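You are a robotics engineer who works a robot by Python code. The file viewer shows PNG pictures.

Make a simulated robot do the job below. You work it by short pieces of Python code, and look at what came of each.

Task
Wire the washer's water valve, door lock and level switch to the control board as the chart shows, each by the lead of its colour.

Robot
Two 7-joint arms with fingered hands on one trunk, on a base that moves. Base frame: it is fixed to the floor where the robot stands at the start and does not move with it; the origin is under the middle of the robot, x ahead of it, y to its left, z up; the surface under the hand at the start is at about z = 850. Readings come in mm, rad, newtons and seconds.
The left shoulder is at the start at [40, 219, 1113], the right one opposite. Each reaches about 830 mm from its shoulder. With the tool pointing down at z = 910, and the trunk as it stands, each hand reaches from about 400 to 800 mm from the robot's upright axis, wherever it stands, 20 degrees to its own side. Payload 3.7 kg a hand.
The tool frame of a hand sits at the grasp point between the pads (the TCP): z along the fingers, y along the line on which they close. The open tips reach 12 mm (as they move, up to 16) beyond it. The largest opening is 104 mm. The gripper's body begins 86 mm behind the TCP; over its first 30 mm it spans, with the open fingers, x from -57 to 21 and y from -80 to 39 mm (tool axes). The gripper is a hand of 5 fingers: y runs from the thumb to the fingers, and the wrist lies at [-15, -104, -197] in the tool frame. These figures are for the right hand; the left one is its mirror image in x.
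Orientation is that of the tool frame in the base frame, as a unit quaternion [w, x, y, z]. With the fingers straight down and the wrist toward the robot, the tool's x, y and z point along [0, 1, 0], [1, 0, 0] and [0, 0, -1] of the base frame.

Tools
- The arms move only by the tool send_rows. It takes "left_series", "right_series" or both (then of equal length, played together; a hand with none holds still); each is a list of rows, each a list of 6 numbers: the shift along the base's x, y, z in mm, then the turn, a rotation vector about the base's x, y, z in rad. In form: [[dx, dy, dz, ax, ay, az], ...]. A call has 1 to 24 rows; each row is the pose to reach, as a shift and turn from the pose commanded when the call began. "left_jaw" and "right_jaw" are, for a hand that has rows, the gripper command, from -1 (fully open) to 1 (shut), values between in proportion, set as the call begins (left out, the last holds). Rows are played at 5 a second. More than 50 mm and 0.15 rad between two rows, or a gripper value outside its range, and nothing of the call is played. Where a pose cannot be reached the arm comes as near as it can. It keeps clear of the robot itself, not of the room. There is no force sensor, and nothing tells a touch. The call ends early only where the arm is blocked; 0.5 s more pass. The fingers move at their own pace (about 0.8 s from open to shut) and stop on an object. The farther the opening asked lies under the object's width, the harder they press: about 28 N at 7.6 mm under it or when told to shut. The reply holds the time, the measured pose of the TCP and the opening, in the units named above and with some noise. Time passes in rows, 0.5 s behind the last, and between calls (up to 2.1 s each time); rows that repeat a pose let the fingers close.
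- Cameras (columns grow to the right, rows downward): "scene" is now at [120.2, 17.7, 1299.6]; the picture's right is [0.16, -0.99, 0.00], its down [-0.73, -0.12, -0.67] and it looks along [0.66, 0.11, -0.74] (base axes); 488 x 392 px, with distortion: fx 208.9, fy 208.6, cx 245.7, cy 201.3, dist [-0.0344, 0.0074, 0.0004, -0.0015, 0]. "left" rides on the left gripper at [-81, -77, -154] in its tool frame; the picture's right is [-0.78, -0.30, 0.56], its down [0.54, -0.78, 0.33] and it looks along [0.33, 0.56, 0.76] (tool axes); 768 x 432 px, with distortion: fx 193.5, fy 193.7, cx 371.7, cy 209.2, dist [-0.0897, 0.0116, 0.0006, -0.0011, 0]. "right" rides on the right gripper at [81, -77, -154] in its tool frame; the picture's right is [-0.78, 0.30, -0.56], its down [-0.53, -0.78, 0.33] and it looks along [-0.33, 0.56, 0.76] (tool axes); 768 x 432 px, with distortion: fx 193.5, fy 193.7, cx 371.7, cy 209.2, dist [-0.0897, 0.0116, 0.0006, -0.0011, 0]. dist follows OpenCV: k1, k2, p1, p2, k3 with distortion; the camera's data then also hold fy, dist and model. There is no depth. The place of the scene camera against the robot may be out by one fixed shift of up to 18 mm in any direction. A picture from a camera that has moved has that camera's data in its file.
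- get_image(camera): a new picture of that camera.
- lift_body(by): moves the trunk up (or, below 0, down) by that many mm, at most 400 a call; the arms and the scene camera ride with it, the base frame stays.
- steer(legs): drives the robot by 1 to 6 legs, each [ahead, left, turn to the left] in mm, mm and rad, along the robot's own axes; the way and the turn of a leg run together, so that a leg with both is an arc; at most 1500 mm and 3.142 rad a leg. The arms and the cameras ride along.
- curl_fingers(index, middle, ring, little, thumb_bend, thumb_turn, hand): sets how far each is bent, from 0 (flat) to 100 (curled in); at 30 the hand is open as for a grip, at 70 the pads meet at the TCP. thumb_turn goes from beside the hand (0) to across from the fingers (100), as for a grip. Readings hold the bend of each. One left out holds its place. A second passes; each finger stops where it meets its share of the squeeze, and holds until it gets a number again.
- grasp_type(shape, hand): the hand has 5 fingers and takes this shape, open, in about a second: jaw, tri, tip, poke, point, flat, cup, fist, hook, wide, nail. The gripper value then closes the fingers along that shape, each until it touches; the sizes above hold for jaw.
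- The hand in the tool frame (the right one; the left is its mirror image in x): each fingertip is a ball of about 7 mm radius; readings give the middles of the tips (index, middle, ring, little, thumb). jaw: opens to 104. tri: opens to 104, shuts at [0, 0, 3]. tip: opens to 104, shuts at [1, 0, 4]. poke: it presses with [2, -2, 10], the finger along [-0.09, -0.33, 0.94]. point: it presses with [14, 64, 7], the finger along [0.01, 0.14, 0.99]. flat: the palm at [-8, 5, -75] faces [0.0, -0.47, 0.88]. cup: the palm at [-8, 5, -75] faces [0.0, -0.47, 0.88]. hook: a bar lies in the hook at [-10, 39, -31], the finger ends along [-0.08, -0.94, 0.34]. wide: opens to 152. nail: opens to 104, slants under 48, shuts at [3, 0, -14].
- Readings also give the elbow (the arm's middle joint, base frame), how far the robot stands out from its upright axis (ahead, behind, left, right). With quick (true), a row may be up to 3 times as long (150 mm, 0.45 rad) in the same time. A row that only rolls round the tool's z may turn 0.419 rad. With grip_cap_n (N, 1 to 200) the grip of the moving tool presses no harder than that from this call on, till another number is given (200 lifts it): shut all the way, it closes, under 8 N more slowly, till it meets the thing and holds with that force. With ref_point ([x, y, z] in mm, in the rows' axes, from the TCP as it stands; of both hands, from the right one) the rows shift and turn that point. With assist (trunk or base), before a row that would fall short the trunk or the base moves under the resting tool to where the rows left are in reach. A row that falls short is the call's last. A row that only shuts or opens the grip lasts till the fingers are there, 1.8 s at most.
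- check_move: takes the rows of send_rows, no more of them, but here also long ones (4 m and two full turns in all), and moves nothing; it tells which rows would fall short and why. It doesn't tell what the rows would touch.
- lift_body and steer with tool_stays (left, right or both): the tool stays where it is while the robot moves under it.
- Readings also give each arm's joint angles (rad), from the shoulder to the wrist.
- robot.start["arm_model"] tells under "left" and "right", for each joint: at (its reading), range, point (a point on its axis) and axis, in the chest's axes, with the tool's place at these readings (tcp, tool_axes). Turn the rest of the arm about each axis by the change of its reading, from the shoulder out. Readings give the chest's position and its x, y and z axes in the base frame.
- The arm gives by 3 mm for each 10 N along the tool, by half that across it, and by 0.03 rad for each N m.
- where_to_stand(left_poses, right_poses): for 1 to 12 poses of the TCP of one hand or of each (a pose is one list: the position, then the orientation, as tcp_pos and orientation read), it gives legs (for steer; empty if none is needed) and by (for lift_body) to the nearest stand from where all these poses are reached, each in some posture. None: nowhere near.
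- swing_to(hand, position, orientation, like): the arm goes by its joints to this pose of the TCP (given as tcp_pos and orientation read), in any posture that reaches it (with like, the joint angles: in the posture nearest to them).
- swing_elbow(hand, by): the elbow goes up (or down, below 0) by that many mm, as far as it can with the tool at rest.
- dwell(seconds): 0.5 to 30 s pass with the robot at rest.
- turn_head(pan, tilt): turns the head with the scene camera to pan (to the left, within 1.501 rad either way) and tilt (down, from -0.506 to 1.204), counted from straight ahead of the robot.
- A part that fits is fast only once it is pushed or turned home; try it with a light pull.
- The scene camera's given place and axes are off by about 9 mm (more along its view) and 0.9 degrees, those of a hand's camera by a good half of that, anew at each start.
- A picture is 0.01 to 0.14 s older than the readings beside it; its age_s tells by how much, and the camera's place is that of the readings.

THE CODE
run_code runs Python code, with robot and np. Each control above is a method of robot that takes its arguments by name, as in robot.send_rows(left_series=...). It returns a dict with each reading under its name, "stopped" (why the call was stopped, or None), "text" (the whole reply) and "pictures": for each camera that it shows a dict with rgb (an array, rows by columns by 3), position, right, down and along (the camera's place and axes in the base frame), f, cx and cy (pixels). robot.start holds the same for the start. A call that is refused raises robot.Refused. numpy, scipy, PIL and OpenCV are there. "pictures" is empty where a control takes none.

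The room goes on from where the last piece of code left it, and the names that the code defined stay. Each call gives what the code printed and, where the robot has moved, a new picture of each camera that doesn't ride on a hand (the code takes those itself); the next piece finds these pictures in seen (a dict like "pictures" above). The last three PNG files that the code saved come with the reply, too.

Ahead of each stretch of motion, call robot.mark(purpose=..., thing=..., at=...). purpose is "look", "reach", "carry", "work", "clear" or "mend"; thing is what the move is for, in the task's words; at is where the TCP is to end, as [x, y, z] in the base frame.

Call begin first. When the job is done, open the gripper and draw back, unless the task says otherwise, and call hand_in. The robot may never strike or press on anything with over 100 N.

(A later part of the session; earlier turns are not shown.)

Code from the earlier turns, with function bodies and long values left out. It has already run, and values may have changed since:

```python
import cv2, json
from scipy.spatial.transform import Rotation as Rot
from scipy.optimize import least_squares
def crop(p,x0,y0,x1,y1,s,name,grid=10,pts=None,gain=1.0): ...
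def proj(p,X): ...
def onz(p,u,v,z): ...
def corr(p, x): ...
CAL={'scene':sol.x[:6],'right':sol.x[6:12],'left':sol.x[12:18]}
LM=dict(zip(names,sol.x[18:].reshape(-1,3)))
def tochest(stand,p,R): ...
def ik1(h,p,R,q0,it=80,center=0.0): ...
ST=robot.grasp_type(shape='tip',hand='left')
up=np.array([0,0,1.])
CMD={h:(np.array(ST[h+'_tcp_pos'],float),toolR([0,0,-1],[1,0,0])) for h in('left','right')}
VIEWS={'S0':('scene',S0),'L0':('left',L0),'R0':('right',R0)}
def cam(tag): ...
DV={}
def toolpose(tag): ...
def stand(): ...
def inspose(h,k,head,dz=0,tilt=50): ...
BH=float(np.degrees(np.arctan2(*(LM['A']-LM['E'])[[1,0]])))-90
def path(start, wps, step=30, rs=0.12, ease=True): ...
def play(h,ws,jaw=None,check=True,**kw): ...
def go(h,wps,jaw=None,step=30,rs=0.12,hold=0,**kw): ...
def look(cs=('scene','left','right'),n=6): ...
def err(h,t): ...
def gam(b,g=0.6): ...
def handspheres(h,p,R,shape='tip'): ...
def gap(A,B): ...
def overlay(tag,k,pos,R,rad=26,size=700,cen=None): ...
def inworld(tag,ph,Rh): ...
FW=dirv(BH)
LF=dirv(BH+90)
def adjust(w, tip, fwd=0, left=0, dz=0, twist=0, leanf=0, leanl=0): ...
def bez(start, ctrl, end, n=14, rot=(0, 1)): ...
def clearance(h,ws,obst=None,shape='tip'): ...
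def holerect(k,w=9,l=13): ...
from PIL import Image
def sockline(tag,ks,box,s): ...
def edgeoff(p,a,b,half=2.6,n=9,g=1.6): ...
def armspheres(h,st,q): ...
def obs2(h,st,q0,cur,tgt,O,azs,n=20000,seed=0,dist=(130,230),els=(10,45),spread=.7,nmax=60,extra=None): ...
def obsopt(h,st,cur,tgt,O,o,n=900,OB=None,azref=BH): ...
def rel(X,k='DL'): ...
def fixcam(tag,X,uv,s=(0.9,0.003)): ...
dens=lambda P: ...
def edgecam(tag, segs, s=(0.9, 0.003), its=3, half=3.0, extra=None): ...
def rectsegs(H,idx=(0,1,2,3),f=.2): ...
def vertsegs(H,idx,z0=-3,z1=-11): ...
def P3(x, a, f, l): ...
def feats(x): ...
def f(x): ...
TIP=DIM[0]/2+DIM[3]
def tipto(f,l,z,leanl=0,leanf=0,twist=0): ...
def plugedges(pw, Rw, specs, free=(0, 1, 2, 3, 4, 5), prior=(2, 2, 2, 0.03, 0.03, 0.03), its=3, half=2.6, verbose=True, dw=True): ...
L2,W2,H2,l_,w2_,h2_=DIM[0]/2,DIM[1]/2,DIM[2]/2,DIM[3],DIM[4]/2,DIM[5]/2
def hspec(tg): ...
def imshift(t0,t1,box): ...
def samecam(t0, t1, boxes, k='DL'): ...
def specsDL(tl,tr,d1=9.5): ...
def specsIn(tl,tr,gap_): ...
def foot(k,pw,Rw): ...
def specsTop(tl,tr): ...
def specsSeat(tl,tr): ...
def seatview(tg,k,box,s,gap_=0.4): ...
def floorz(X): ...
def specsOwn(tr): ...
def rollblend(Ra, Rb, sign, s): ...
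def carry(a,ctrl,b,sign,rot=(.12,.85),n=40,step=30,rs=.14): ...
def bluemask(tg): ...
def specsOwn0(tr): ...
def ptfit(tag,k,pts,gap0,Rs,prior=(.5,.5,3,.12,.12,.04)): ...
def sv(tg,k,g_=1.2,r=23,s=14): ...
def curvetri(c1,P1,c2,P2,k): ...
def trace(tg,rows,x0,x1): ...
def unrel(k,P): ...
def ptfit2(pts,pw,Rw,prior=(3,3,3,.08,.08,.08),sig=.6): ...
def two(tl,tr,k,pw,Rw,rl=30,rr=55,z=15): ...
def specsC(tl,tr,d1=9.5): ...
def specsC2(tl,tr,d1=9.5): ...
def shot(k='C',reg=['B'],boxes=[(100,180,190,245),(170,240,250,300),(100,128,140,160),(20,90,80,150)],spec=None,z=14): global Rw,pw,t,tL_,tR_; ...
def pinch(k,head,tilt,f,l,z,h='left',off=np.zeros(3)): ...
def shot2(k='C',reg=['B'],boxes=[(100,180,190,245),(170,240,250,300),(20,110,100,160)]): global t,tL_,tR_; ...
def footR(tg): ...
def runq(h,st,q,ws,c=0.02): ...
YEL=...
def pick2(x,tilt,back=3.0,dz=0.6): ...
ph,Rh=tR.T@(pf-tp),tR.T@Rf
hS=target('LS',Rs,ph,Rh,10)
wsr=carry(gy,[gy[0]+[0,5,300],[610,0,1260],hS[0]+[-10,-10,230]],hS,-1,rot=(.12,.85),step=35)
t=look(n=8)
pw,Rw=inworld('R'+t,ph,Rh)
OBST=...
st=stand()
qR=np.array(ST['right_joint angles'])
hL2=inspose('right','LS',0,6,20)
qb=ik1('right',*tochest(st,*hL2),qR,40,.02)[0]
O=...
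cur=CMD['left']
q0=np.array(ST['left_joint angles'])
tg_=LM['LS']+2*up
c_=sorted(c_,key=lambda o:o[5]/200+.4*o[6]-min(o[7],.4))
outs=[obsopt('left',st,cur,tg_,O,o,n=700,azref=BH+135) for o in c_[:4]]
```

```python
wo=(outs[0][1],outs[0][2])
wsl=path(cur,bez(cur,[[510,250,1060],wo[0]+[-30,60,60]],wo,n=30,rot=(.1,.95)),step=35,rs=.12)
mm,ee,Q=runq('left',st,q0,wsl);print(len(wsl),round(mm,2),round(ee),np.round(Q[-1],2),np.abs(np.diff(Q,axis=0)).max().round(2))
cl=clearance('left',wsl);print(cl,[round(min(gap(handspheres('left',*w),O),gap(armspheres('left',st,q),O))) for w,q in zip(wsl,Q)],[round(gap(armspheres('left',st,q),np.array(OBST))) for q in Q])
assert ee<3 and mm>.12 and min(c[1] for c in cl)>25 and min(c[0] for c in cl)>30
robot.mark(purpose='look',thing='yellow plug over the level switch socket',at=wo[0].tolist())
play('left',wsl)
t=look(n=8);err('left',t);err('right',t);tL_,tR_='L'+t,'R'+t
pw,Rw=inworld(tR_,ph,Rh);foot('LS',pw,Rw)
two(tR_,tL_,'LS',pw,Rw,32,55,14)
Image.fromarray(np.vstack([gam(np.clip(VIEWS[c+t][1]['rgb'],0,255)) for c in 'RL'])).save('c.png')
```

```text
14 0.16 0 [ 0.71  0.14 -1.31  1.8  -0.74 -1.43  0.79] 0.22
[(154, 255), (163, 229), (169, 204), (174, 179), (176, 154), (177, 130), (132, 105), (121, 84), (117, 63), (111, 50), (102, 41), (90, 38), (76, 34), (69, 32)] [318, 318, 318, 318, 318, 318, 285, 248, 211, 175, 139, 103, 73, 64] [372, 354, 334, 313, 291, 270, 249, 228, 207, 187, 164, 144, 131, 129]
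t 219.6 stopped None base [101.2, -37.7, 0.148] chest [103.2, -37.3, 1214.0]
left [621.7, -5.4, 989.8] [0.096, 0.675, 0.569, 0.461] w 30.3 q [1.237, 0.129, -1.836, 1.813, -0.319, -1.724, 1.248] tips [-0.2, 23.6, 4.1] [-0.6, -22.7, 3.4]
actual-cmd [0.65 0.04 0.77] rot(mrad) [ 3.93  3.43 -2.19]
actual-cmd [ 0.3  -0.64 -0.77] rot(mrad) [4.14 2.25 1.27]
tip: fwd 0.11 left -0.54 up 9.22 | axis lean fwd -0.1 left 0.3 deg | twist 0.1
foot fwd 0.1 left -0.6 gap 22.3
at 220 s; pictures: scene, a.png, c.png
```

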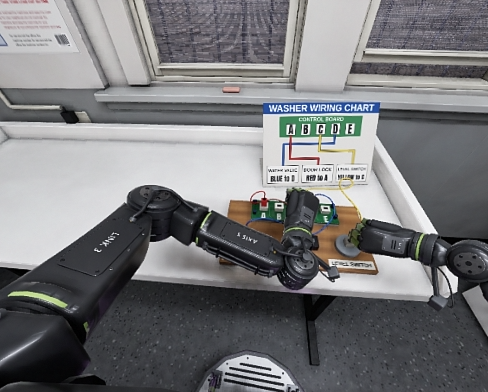

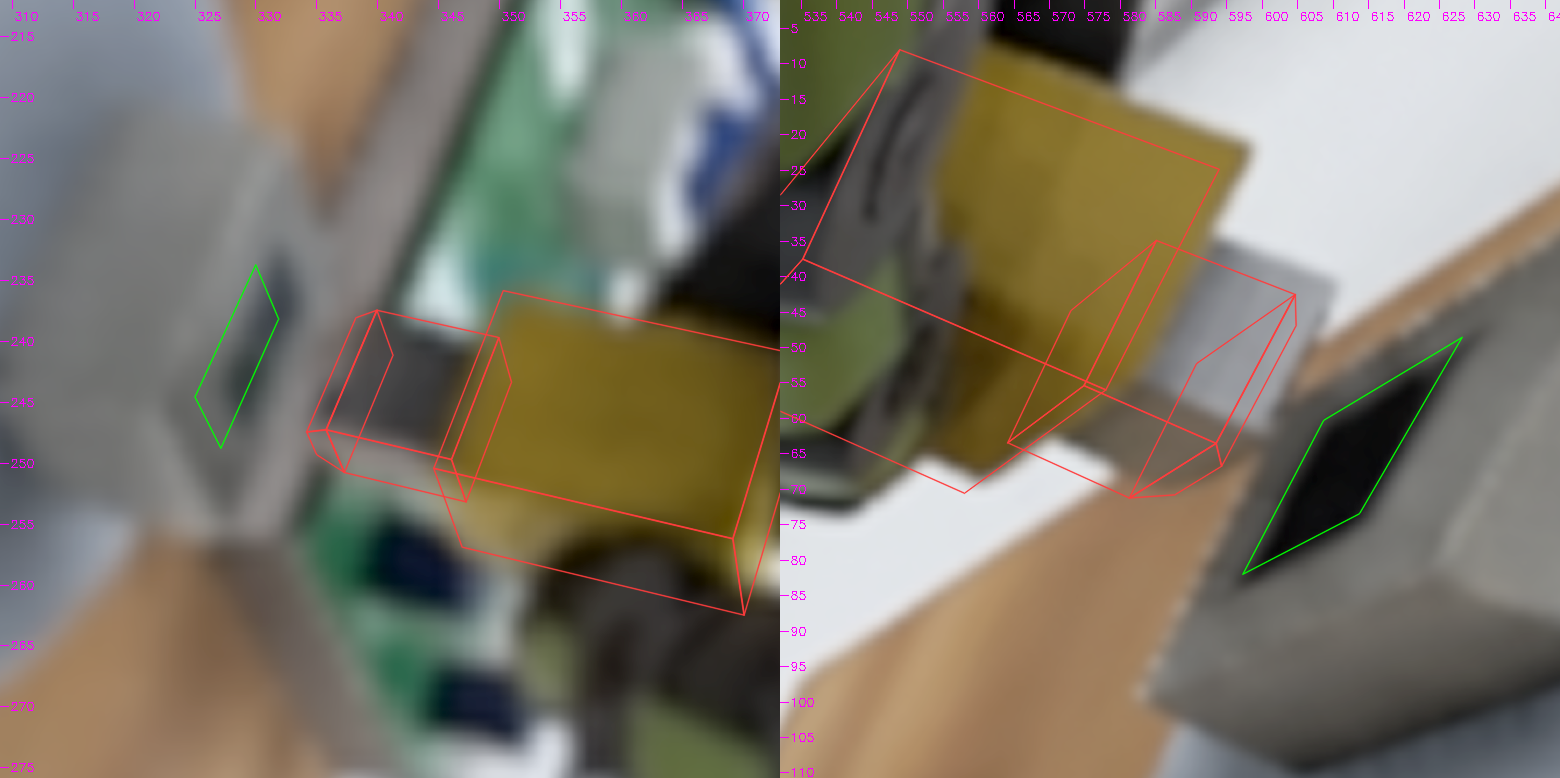

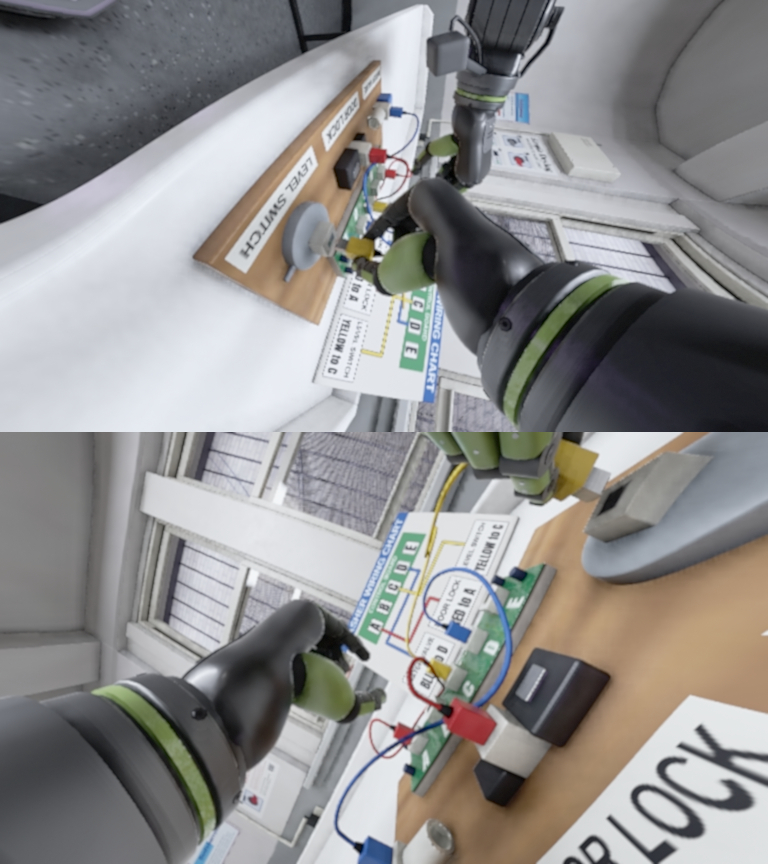

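```python
HS=holerect('LS');TS=holerect('LS',24,28)
print(rel(cam(tL_)['position'],'LS'),rel(cam(tR_)['position'],'LS'));print(proj(cam(tL_),HS),proj(cam(tL_),TS))
segsL=rectsegs(HS)+rectsegs(TS,(0,3))+vertsegs(TS,(0,2),-3,-10)
edgecam(tL_,segsL,s=(1.2,.004))
fixcam(tR_,[LM['LS']],[(330.6,240.4)],s=(1.2,.004))
Image.fromarray(np.hstack([sockline(tL_,['LS'],(570,10,730,130),6)[:720],sockline(tR_,['LS'],(300,210,360,270),12)[:720]])).save('a.png')
```

```text
[[-121.   106.1   78.5]] [[-172.9  -81.7   78.2]]
[[597.21  81.92]
 [608.6   60.21]
 [628.12  48.5 ]
 [613.65  73.38]] [[580.36  99.05]
 [601.94  56.  ]
 [664.78  15.55]
 [622.05  79.47]]
L105 dv [-1.66 -0.34 -0.84] [ 2.1 -1.4  1.8] res px [ 1.3  1.5  0.4  0.4 -1.2  1.1  0.7 -0.4] str [0.05 0.06 0.11 0.09 0.11 0.02 0.12 0.04]
dv [-1.13  0.44 -0.32] [-1.1 -2.6  0.2] res [-0.4  0.2]
at 220 s; pictures: a.png
```

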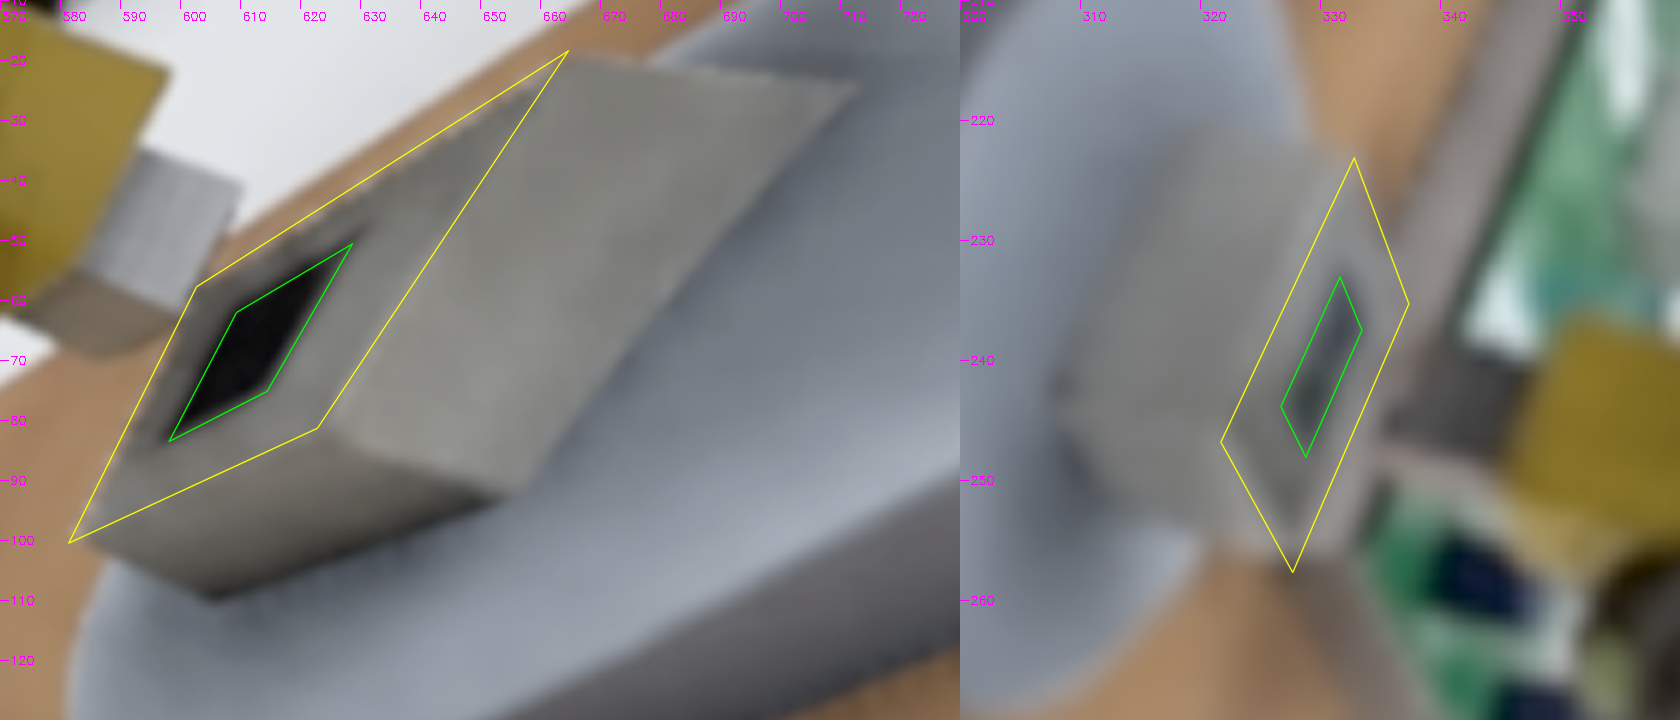

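```python
def edgecam2(tag,segs,s=(0.9,0.003),its=3,half=3.5,g=1.0):
    cn,p=VIEWS[tag];x=DV.get(tag,np.zeros(6)).copy()
    for it in range(its):
        c=corr(p,CAL[cn]+x);ob=[]
        for a,b in segs:
            o,nv,pt,gs=edgeoff(c,a,b,half=half,g=g)
            # compare with the mean of the projected end points, as the profile was taken along their chord
            ob.append((pt,nv,a,b,gs))
        def f(x_):
            c=corr(p,CAL[cn]+x_);return np.r_[[(proj(c,[a,b]).mean(0)-pt)@nv/0.4 for pt,nv,a,b,gs in ob],x_[:3]/s[0],x_[3:]/s[1]]
        r=least_squares(f,x,x_scale=[1,1,1,.003,.003,.003]);x=r.x
    DV[tag]=x;print(tag,'dv',np.round(x[:3],2),np.round(x[3:]*1000,1),'res px',np.round(r.fun[:-6]*.4,1),'str',np.round([o[4] for o in ob],2))
def sub(a,b,f0,f1):return (a+(b-a)*f0,a+(b-a)*f1)
DV[tL_]=np.zeros(6)
segsL=rectsegs(HS,f=.25)+[sub(TS[0],TS[1],.1,.4),sub(TS[1],TS[2],.2,.45),sub(TS[1],TS[2],.55,.85)]+vertsegs(TS,(0,2),-3,-9)
edgecam2(tL_,segsL,s=(1.5,.005))
def stretch(tg,box,s,lo=0,hi=120):
    b=crop(cam(tg),*box,s,None,grid=0).astype(float);return np.clip((b-lo)/(hi-lo)*255,0,255).astype(np.uint8)
def drawrects(b,tg,box,s,Hs):
    b=b.copy();p=cam(tg)
    for H,col in Hs:
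        for i in range(4):
            A=(proj(p,np.linspace(H[i],H[(i+1)%4],8))-box[:2])*s;cv2.polylines(b,[np.round(A*8).astype(np.int32)],False,col,1,cv2.LINE_AA,3)
    return b
bx=(572,10,682,110);b=stretch(tL_,bx,7.5)
bx2=(308,215,353,265);b2=stretch(tR_,bx2,15,20,130)
Image.fromarray(np.hstack([drawrects(b,tL_,bx,7.5,[(HS,(0,255,0)),(TS,(255,255,0))])[:748],drawrects(b2,tR_,bx2,15,[(HS,(0,255,0)),(TS,(255,255,0))])[:748]])).save('a.png')
Image.fromarray(np.hstack([b[:748],b2[:748]])).save('b.png')
```

```text
L105 dv [-3.1  -0.25 -1.23] [10.1 -3.4 15.5] res px [-0.3 -0.3  1.4  1.2 -2.2  2.8  2.9 -0.1 -1.3] str [0.12 0.11 0.18 0.15 0.1  0.29 0.31 0.14 0.05]
at 220 s; pictures: a.png, b.png
```

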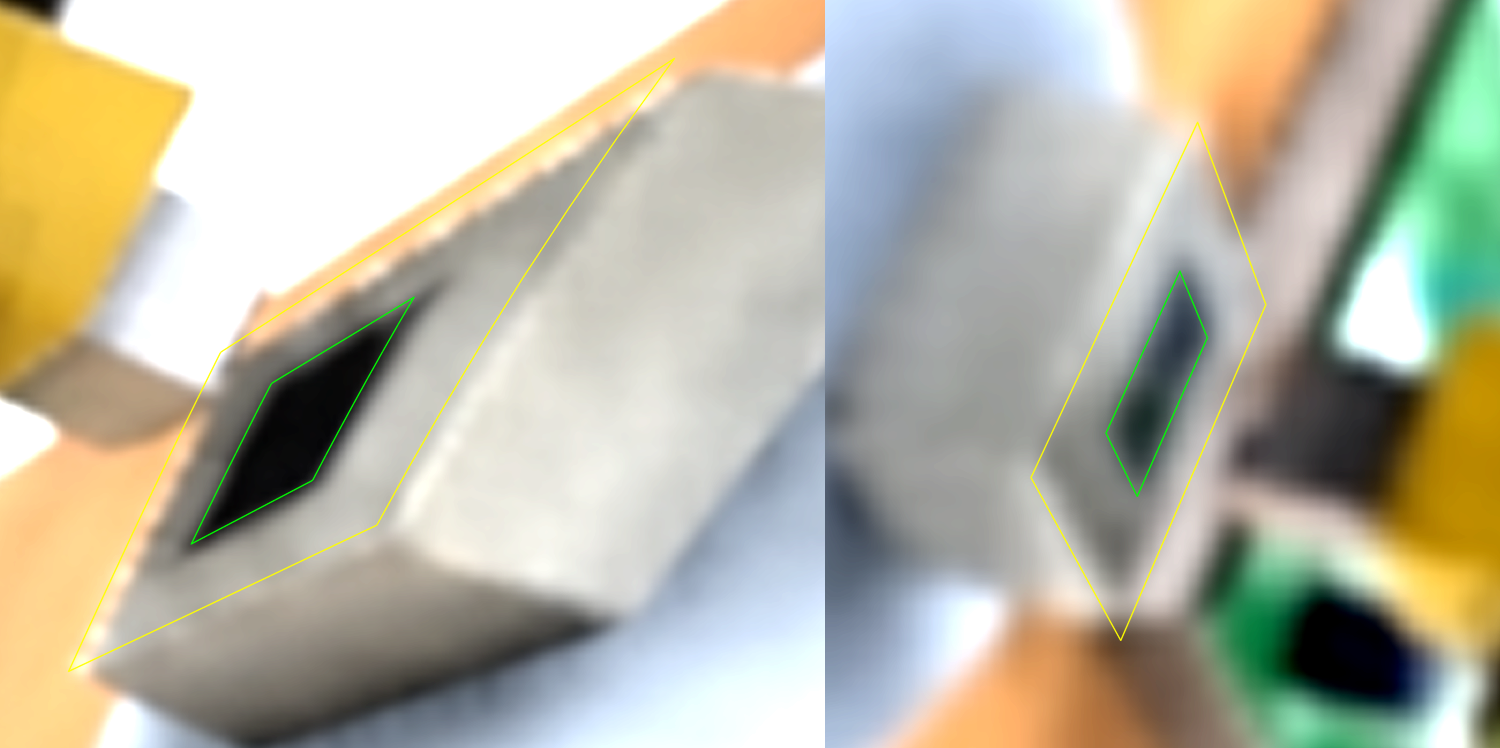

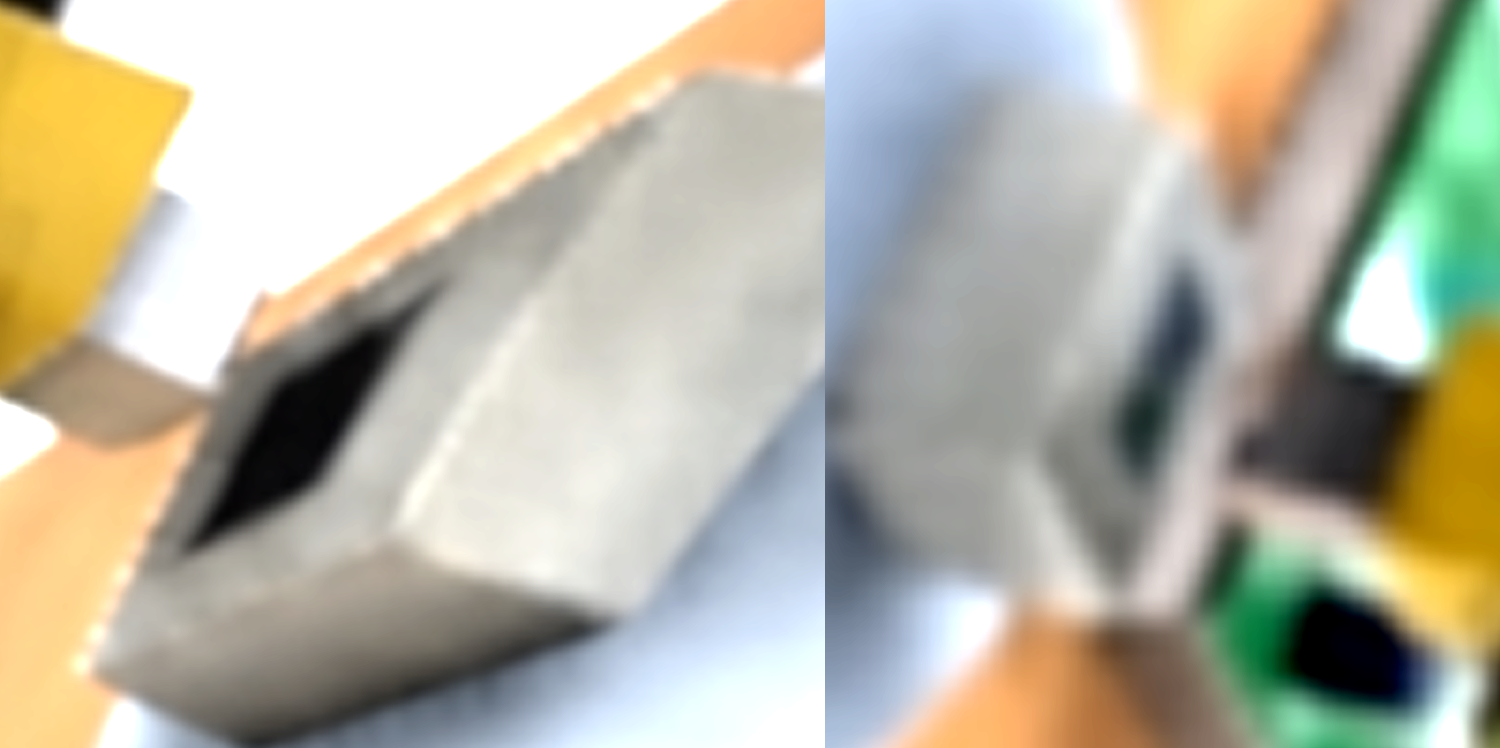

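```python
DV[tL_]=np.zeros(6);edgecam2(tL_,rectsegs(HS,f=.25),s=(1.0,.003))
fixcam(tR_,[LM['LS']],[(330.5,240.0)],s=(1.5,.005))
for sg in rectsegs(HS,f=.25):o=edgeoff(cam(tR_),*sg,half=2.0,g=1.0);print('R hole edge',round(o[0],2),np.round(o[1],2),round(o[3],2))
pw,Rw=inworld(tR_,ph,Rh);foot('LS',pw,Rw)
def ptfit2(pts,pw,Rw,prior=(3,3,3,.08,.08,.08),sig=.6):
    sy=np.sign(Rw[:,1]@FW);sz=np.sign(Rw[:,2]@LF);cs={tg:cam(tg) for tg,_,_ in pts};tip=pw+Rw[:,0]*TIP
    def pose(x):
        R=Rot.from_rotvec(x[3]*FW+x[4]*LF+x[5]*up).as_matrix()@Rw;return tip+x[0]*FW+x[1]*LF+x[2]*up-R[:,0]*TIP,R
    def f(x):
        p,R=pose(x);return np.r_[np.concatenate([proj(cs[tg],p+R@(np.array(v)*[1,sy,sz]))[0]-uv for tg,v,uv in pts])/sig,x/prior]
    s=least_squares(f,np.zeros(6),x_scale=[1,1,1,.05,.05,.05]);print('res',np.round(s.fun[:-6]*sig,1));return pose(s.x)
pts=[(tL_,(L2,-W2,-H2),(598.5,21.5)),(tL_,(L2,W2,H2),(560.5,69)),(tR_,(L2,-W2,H2),(350.3,236.2)),(tR_,(L2,-W2,-H2),(344.6,250.5)),(tR_,(L2,W2,-H2),(346.8,256.8)),(tR_,(-L2,-W2,-H2),(369.2,256.2))]
pw,Rw=ptfit2(pts,pw,Rw,prior=(3,3,3,.04,.04,.04));foot('LS',pw,Rw)
def specsLS(tl,tr,d1=10):
    a0,a1=L2+2.5,L2+d1
    return [(tl,(a0+1,-w2_,-h2_),(a1,-w2_,-h2_),.3),(tl,(a0+1,-w2_,h2_),(a1,-w2_,h2_),.3),(tl,(a0+1,w2_,h2_),(a1-2,w2_,h2_),.4),
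      (tl,(L2-1.5,-W2,-H2),(L2-6,-W2,-H2),.5),(tl,(L2-7,-W2,-H2),(L2-13,-W2,-H2),.5),(tl,(L2,-W2,-H2+1),(L2,-W2,-H2+4),.6),(tl,(L2,-W2,-2),(L2,-W2,3),.6),(tl,(L2-.5,W2,H2),(L2-3.5,W2,H2),.6),
      (tr,(a0+1,-w2_,-h2_),(a1,-w2_,-h2_),.3),(tr,(a0+1.5,-w2_,h2_),(a1-3,-w2_,h2_),.4),(tr,(L2-1,-W2,H2),(L2-8,-W2,H2),.5),(tr,(L2-1,-W2,-H2),(L2-6,-W2,-H2),.6),(tr,(L2,-W2,H2-4),(L2,-W2,-H2+4),.6),(tr,(-L2+2,-W2,H2),(-L2+8,-W2,H2),.6)]
pw2,Rw2=plugedges(pw,Rw,specsLS(tL_,tR_),prior=(2,2,2,.04,.04,.04),half=2.2);foot('LS',pw2,Rw2)
two(tR_,tL_,'LS',pw2,Rw2,28,50,12)
```

```text
L105 dv [-0.03 -0.68  0.2 ] [ 0.4 -0.  -0.3] res px [0.4 0.5 0.3 0.5] str [0.12 0.11 0.18 0.15]
dv [-1.14  0.71 -0.36] [-1.7 -2.7  0.1] res [-0.3  0.2]
R hole edge -0.29 [-0.91 -0.41] 0.16
R hole edge 0.11 [ 0.9  -0.44] 0.12
R hole edge 0.08 [0.91 0.42] 0.15
R hole edge -0.48 [-0.92  0.38] 0.17
tip: fwd 0.27 left -2.05 up 7.87 | axis lean fwd -0.2 left 0.2 deg | twist -0.0
foot fwd 0.3 left -2.1 gap 21.0
res [ 0.2  0.6  0.5 -0.3  0.3 -0.2  0.2  0.1  0.5  0.4  0.2  0.2]
tip: fwd -0.04 left -2.39 up 8.51 | axis lean fwd 0.5 left 0.5 deg | twist -0.3
foot fwd -0.2 left -2.5 gap 21.6
res px [ 0.   0.  -0.1 -0.4 -0.  -0.1  0.   1.1 -0.1  0.   0.1 -0.8 -0.2 -0.1] 
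str [0.34 0.15 0.43 0.41 0.15 0.47 0.06 0.52 0.16 0.46 0.08 0.1  0.07 0.06] 
sd [0.3  0.26 0.24] [0.9 1.  1.2] blade + [0.21 0.02]
tip: fwd -0.22 left -2.20 up 8.30 | axis lean fwd 1.0 left 0.8 deg | twist 1.2
foot fwd -0.4 left -2.4 gap 21.4
at 220 s; pictures: a.png
```

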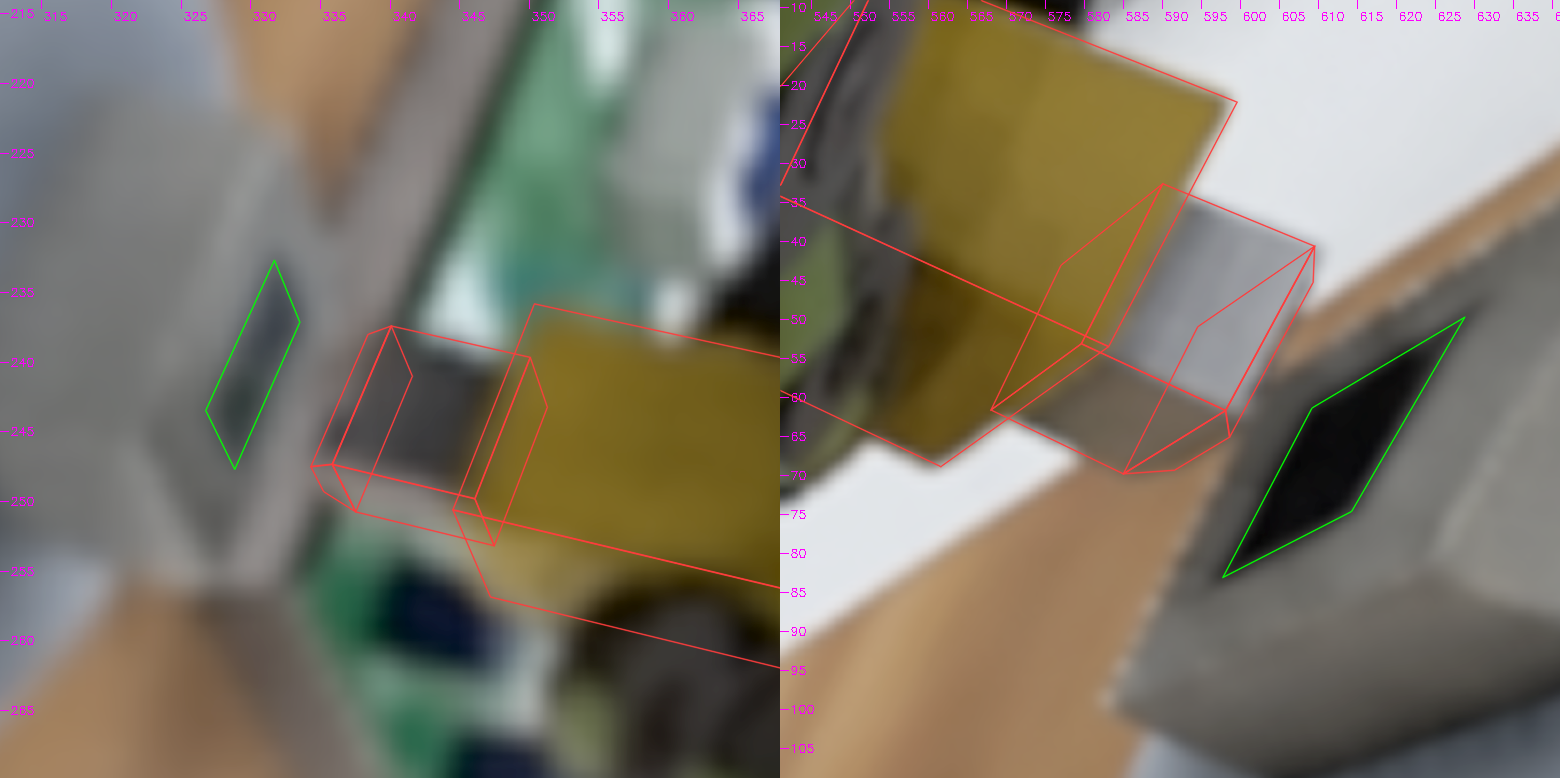

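```python
tp,tR=toolpose(tR_);ph,Rh=tR.T@(pw2-tp),tR.T@Rw2;print(ph)
tip=pw2+Rw2[:,0]*TIP-(tp-CMD['right'][0])
w=adjust(CMD['right'],tip,fwd=0.2,left=2.2,dz=-6.0,twist=-0.7,leanf=-0.8,leanl=-0.6)
robot.mark(purpose='carry',thing='yellow lead, second plug to the level switch',at=w[0].tolist())
go('right',[w],step=3.5)
def regR(tg):
    # own camera: shift it onto the dark hole
    edgecam2(tg,rectsegs(HS,f=.25),s=(1.5,.005),half=2.0)
t=look(('left','right'),10);err('right',t)
tL0,tR0=tL_,tR_;tL_,tR_='L'+t,'R'+t
BXL=[(585,85,660,118),(650,15,720,70),(480,205,620,320),(420,120,560,200)]
samecam(tL0,tL_,BXL,'LS');print(proj(cam(tL_),HS)-proj(cam(tL0),HS))
DV[tR_]=DV[tR0].copy()
pw,Rw=inworld(tR_,ph,Rh);foot('LS',pw,Rw)
two(tR_,tL_,'LS',pw,Rw,24,45,8)
```

```text
[ 3.4  -1.04  5.32]
t 221.6 stopped None base [101.2, -37.7, 0.148] chest [103.2, -37.3, 1214.0]
right [598.6, -184.1, 936.2] [0.415, -0.102, 0.902, 0.067] w 9.6 q [0.183, 1.052, -0.386, 2.04, 1.464, -0.665, -1.56] tips [0.3, 12.2, 3.7] [-0.6, -15.0, 2.4]
actual-cmd [-0.96  0.53 -2.4 ] rot(mrad) [ 7.35 -2.85  4.77]
[[-2.23  3.06]
 [-3.27  5.  ]
 [-5.05  5.58]
 [-3.3   3.02]]
tip: fwd -0.83 left 1.48 up 0.70 | axis lean fwd 0.5 left 0.3 deg | twist 0.7
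foot fwd -0.9 left 1.4 gap 13.8
at 222 s; pictures: scene, a.png
```

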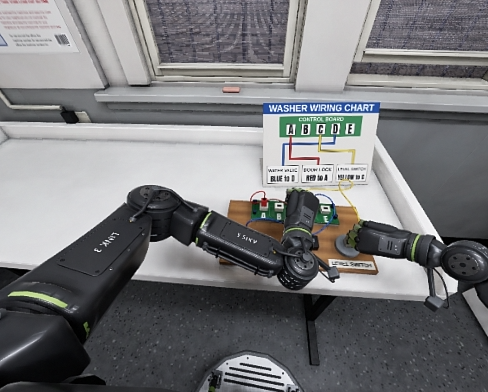

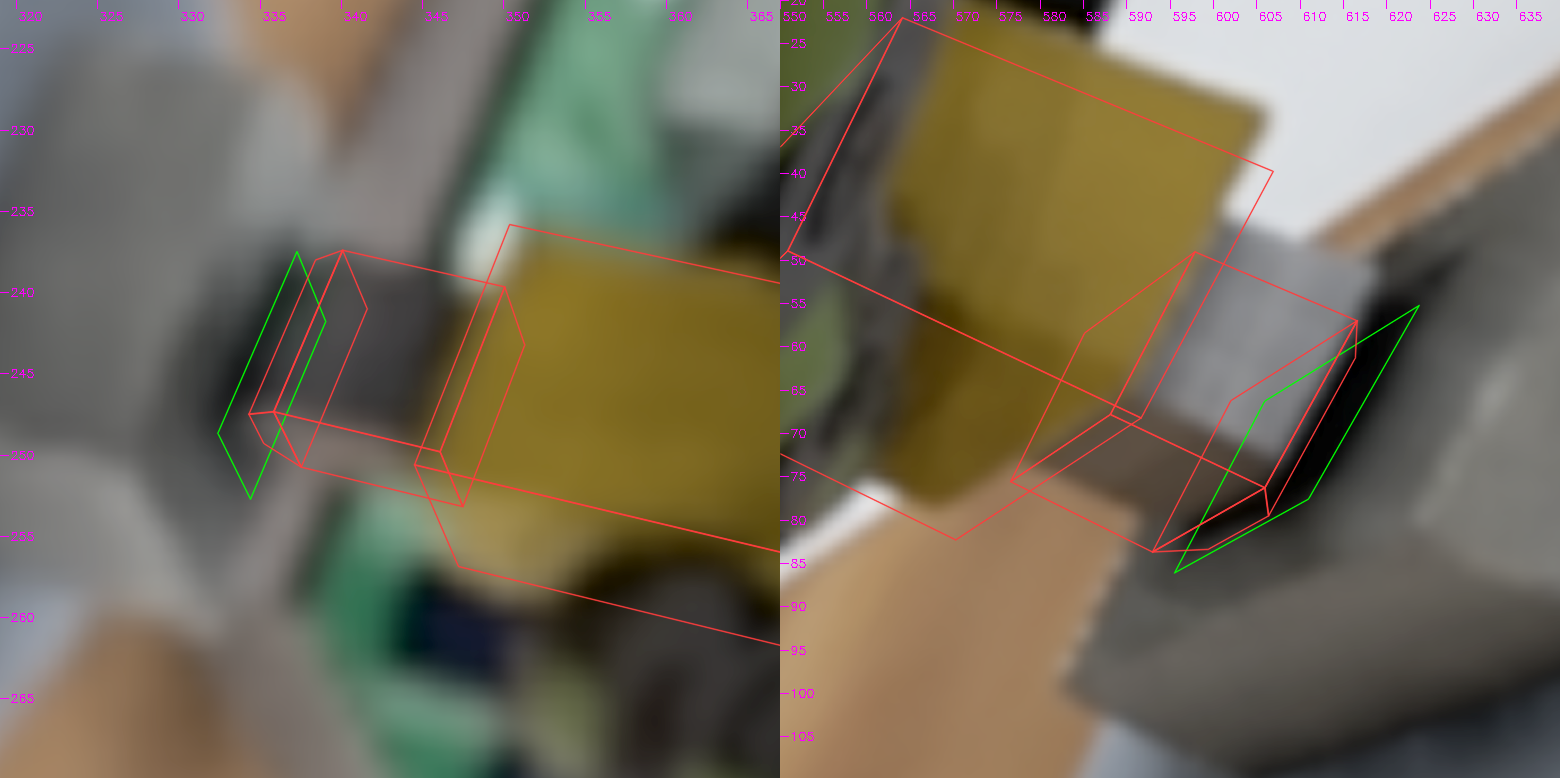

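```python
for b_ in BXL+[(600,95,690,150),(660,10,740,40),(690,40,760,110),(490,130,560,190),(610,300,720,400)]:print(b_,imshift(tL0,tL_,b_))
Image.fromarray(np.vstack([gam(crop(cam(tg),540,0,768,150,4,None),0.7) for tg in(tL0,tL_)])).save('b.png')
```

```text
(585, 85, 660, 118) (array([0.53, 1.01]), 0.968)
(650, 15, 720, 70) (array([-12.56,   8.  ]), 0.886)
(480, 205, 620, 320) (array([-0.5 , -0.55]), 0.996)
(420, 120, 560, 200) (array([-0.  , -0.02]), 0.986)
(600, 95, 690, 150) (array([0.22, 0.06]), 0.985)
(660, 10, 740, 40) (array([-3.41,  1.48]), 0.833)
(690, 40, 760, 110) (array([-2.94,  0.91]), 0.969)
(490, 130, 560, 190) (array([-0.25, -0.03]), 0.998)
(610, 300, 720, 400) (array([-2.5 , -1.92]), 0.983)
at 222 s; pictures: b.png
```

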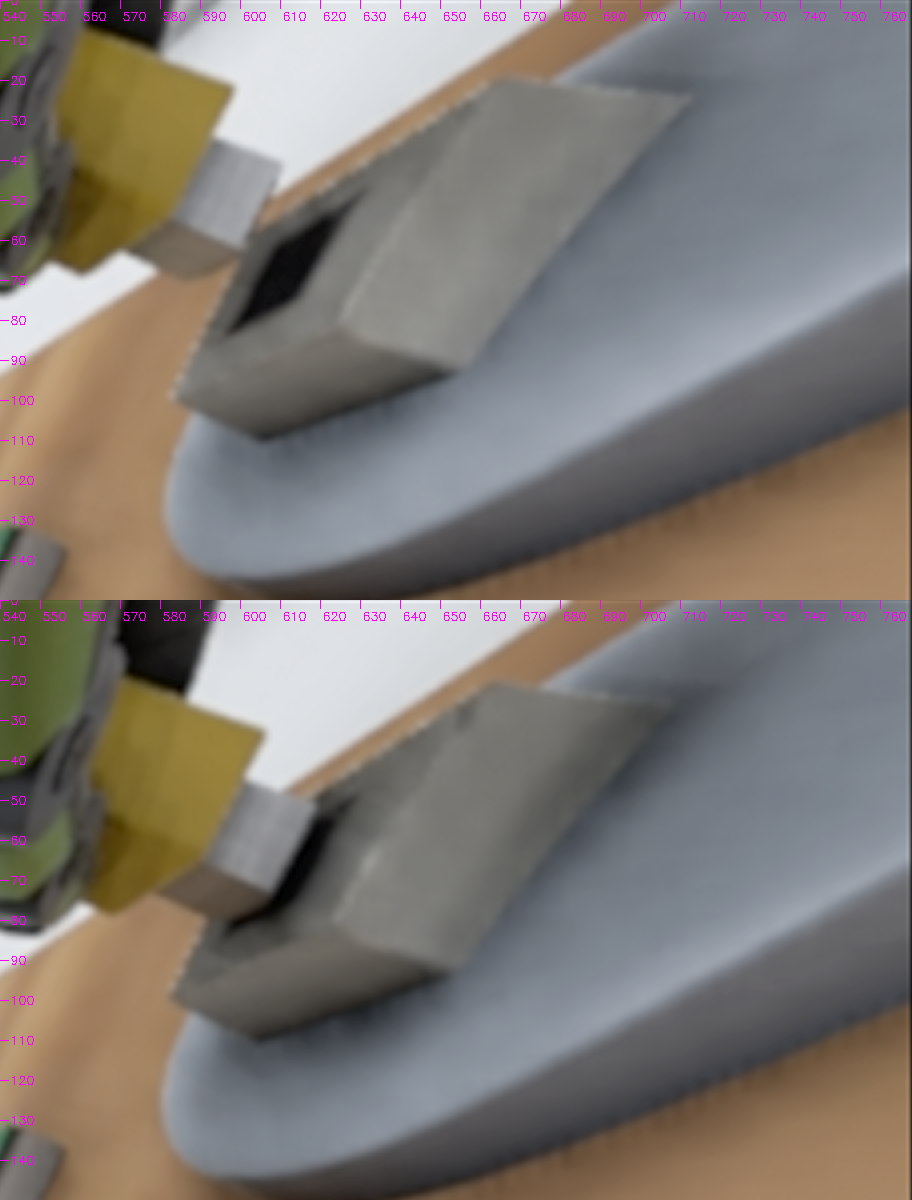

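```python
def snapsegs(tag,L,half=3.0):
    c=cam(tag);out=[]
    for (u0,v0,z0),(u1,v1,z1) in L:
        for it in range(3):
            a,b=onz(c,u0,v0,z0),onz(c,u1,v1,z1);o,nv,pt,gs=edgeoff(c,a,b,half=half,g=1.0);u0,v0=np.array([u0,v0])+o*nv;u1,v1=np.array([u1,v1])+o*nv
        out.append((onz(c,u0,v0,z0),onz(c,u1,v1,z1)));print(np.round([u0,v0,u1,v1],1),round(gs,2))
    return out
zt=LM['LS'][2]
SL=snapsegs(tL0,[((585,96,zt),(590,86,zt)),((632,39,zt),(642,32.5,zt)),((647,29.5,zt),(657,23,zt)),((586,102,zt-2),(596,107,zt-8)),((667,19.5,zt-1),(677,20.3,zt-4)),((581,120,888),(581,131,888)),((592,142.5,888),(604,144.5,888)),((682,17,888),(700,7,888)),((630,91,zt-3),(631,91.5,zt-3.5))][:8])
HL=[sub(HS[2],HS[3],.1,.5),sub(HS[2],HS[3],.5,.9)]
def regL(tg,prev):
    DV[tg]=DV[prev].copy();edgecam2(tg,SL,s=(1.2,.003),half=3.0)
regL(tL_,tL0);print(np.round(proj(cam(tL_),HS)-proj(cam(tL0),HS),2))
for sg in HL+[sub(HS[3],HS[0],.2,.8)]:print('hole edge',round(edgeoff(cam(tL0),*sg,g=1.0)[0],2),round(edgeoff(cam(tL_),*sg,g=1.0)[0],2))
bx2=(308,215,358,270);Image.fromarray(np.hstack([drawrects(stretch(tg,bx2,14,20,130),tg,bx2,14,[(HS,(0,255,0)),(TS,(255,255,0))]) for tg in(tR0,tR_)])).save('b.png')
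two(tR_,tL_,'LS',pw,Rw,24,45,8)
```

```text
[584.9  95.9 589.9  85.9] 0.1
[632.7  40.1 642.7  33.6] 0.13
[647.8  30.8 657.8  24.3] 0.13
[586.2 101.7 596.2 106.7] 0.14
[667.   19.1 677.   19.9] 0.05
[581. 120. 581. 131.] 0.12
[592.  142.7 604.  144.7] 0.14
[681.7  16.5 699.7   6.5] 0.13
L106 dv [-0.38 -0.49 -0.2 ] [ 0.5 -0.3 -0.6] res px [ 0.1  0.   0.1  0.1 -0.   0.1 -0.1 -0.1] str [0.15 0.13 0.12 0.15 0.05 0.12 0.12 0.13]
[[-0.99  0.27]
 [-1.14  0.45]
 [-1.54  0.66]
 [-1.26  0.38]]
hole edge -0.51 -0.93
hole edge -0.29 -1.31
hole edge -0.52 0.92
at 222 s; pictures: b.png, a.png
```

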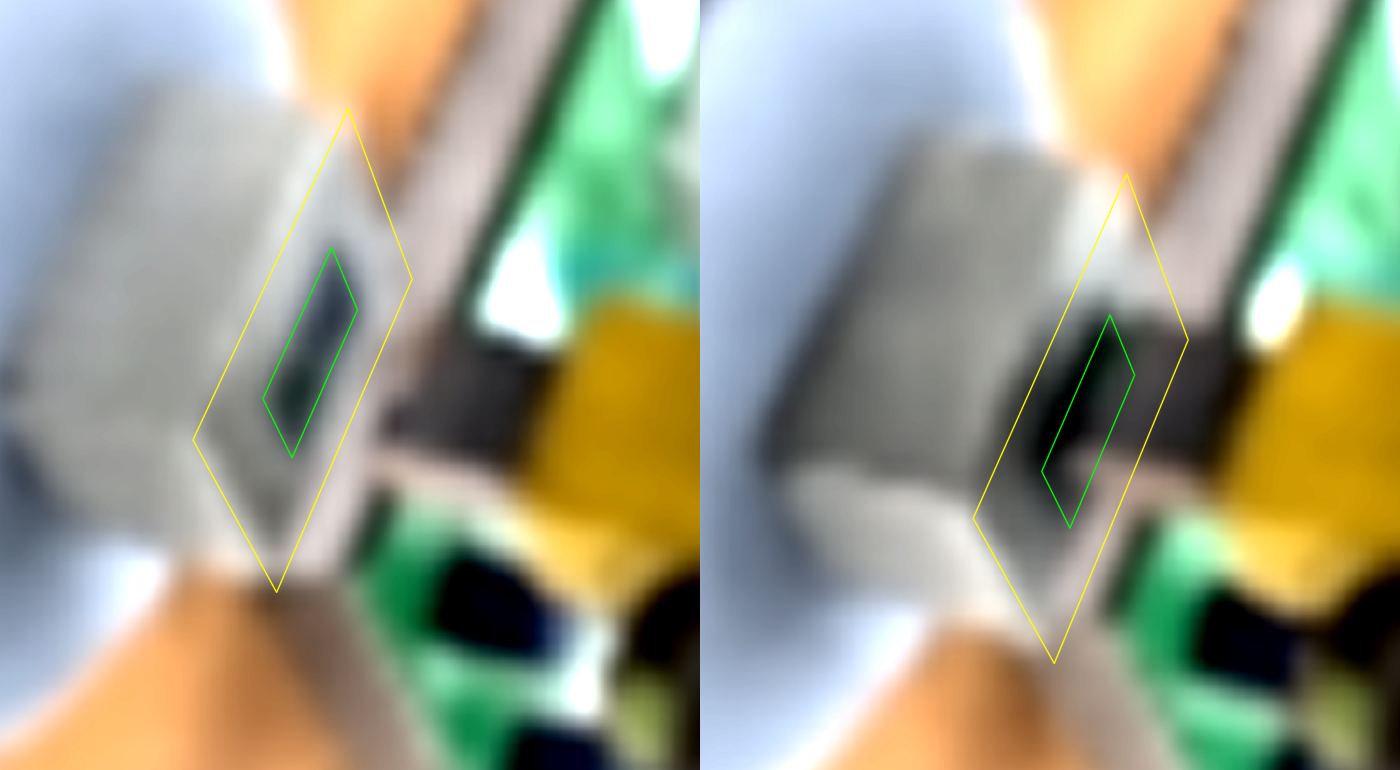

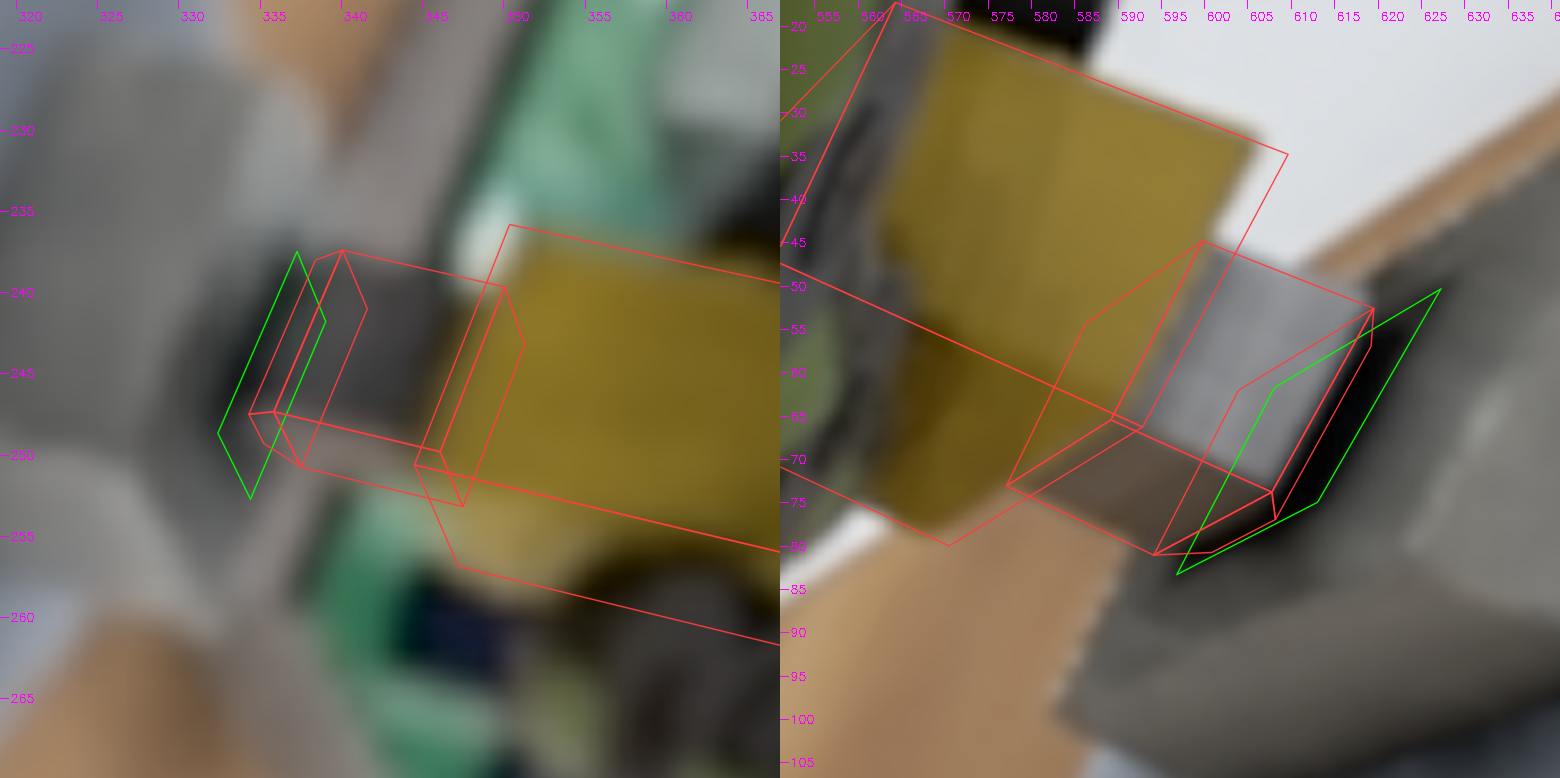

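```python
Image.fromarray(gam(crop(cam(tR0),270,190,360,290,9,None),0.75)).save('b.png')
SR_=snapsegs(tR0,[((320,220.3,zt-10),(326,221.5,zt-4)),((326.3,213,888),(328.3,219,888)),((319,257,888),(314,262.5,888)),((312,265,888),(307,269,888))],half=2.5)
def regR(tg,prev):
    DV[tg]=DV[prev].copy();edgecam2(tg,SR_,s=(1.5,.004),half=2.5)
regR(tR_,tR0)
pw,Rw=inworld(tR_,ph,Rh);foot('LS',pw,Rw)
def specsLS2(tl,tr,d1=9):
    a0,a1=L2+2.5,L2+d1
    return [(tl,(a0+1,-w2_,-h2_),(a0+4,-w2_,-h2_),.3),(tl,(a0+1,-w2_,h2_),(a1,-w2_,h2_),.3),(tl,(a0+1,w2_,h2_),(a1-2,w2_,h2_),.4),
      (tl,(L2-1.5,-W2,-H2),(L2-6,-W2,-H2),.5),(tl,(L2-7,-W2,-H2),(L2-13,-W2,-H2),.5),(tl,(L2,-W2,-H2+1),(L2,-W2,-H2+4),.6),(tl,(L2,-W2,-2),(L2,-W2,3),.6),
      (tr,(a0+1,-w2_,-h2_),(a1,-w2_,-h2_),.3),(tr,(L2-1,-W2,-H2),(L2-6,-W2,-H2),.8),(tr,(L2,-W2,H2-4),(L2,-W2,-H2+4),.6),(tr,(-L2+2,-W2,H2),(-L2+8,-W2,H2),.6)]
pw2,Rw2=plugedges(pw,Rw,specsLS2(tL_,tR_),prior=(1,1,1,.015,.015,.015),half=2.6);foot('LS',pw2,Rw2)
two(tR_,tL_,'LS',pw2,Rw2,24,45,8)
```

```text
[320.1 219.9 326.1 221.1] 0.03
[327.2 212.7 329.2 218.7] 0.12
[319.6 257.6 314.6 263.1] 0.11
[312.2 265.3 307.2 269.3] 0.09
R106 dv [-0.23  1.09 -0.41] [-1.8 -0.8 -1.2] res px [-0.1  0.2 -0.1 -0.1] str [0.06 0.11 0.12 0.1 ]
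tip: fwd -0.46 left 1.48 up 2.04 | axis lean fwd 0.6 left 0.3 deg | twist 0.7
foot fwd -0.6 left 1.4 gap 15.1
res px [-0.   0.  -0.2 -0.3  0.1 -0.1  0.  -0.1 -0.9 -0.1 -0.2] 
str [0.35 0.13 0.12 0.44 0.24 0.43 0.06 0.11 0.08 0.06 0.07] 
sd [0.28 0.23 0.24] [0.6 0.7 0.8] blade + [0.21 0.04]
tip: fwd -0.88 left 1.24 up 2.13 | axis lean fwd 0.7 left 0.4 deg | twist 0.9
foot fwd -1.0 left 1.1 gap 15.2
at 222 s; pictures: b.png, a.png
```

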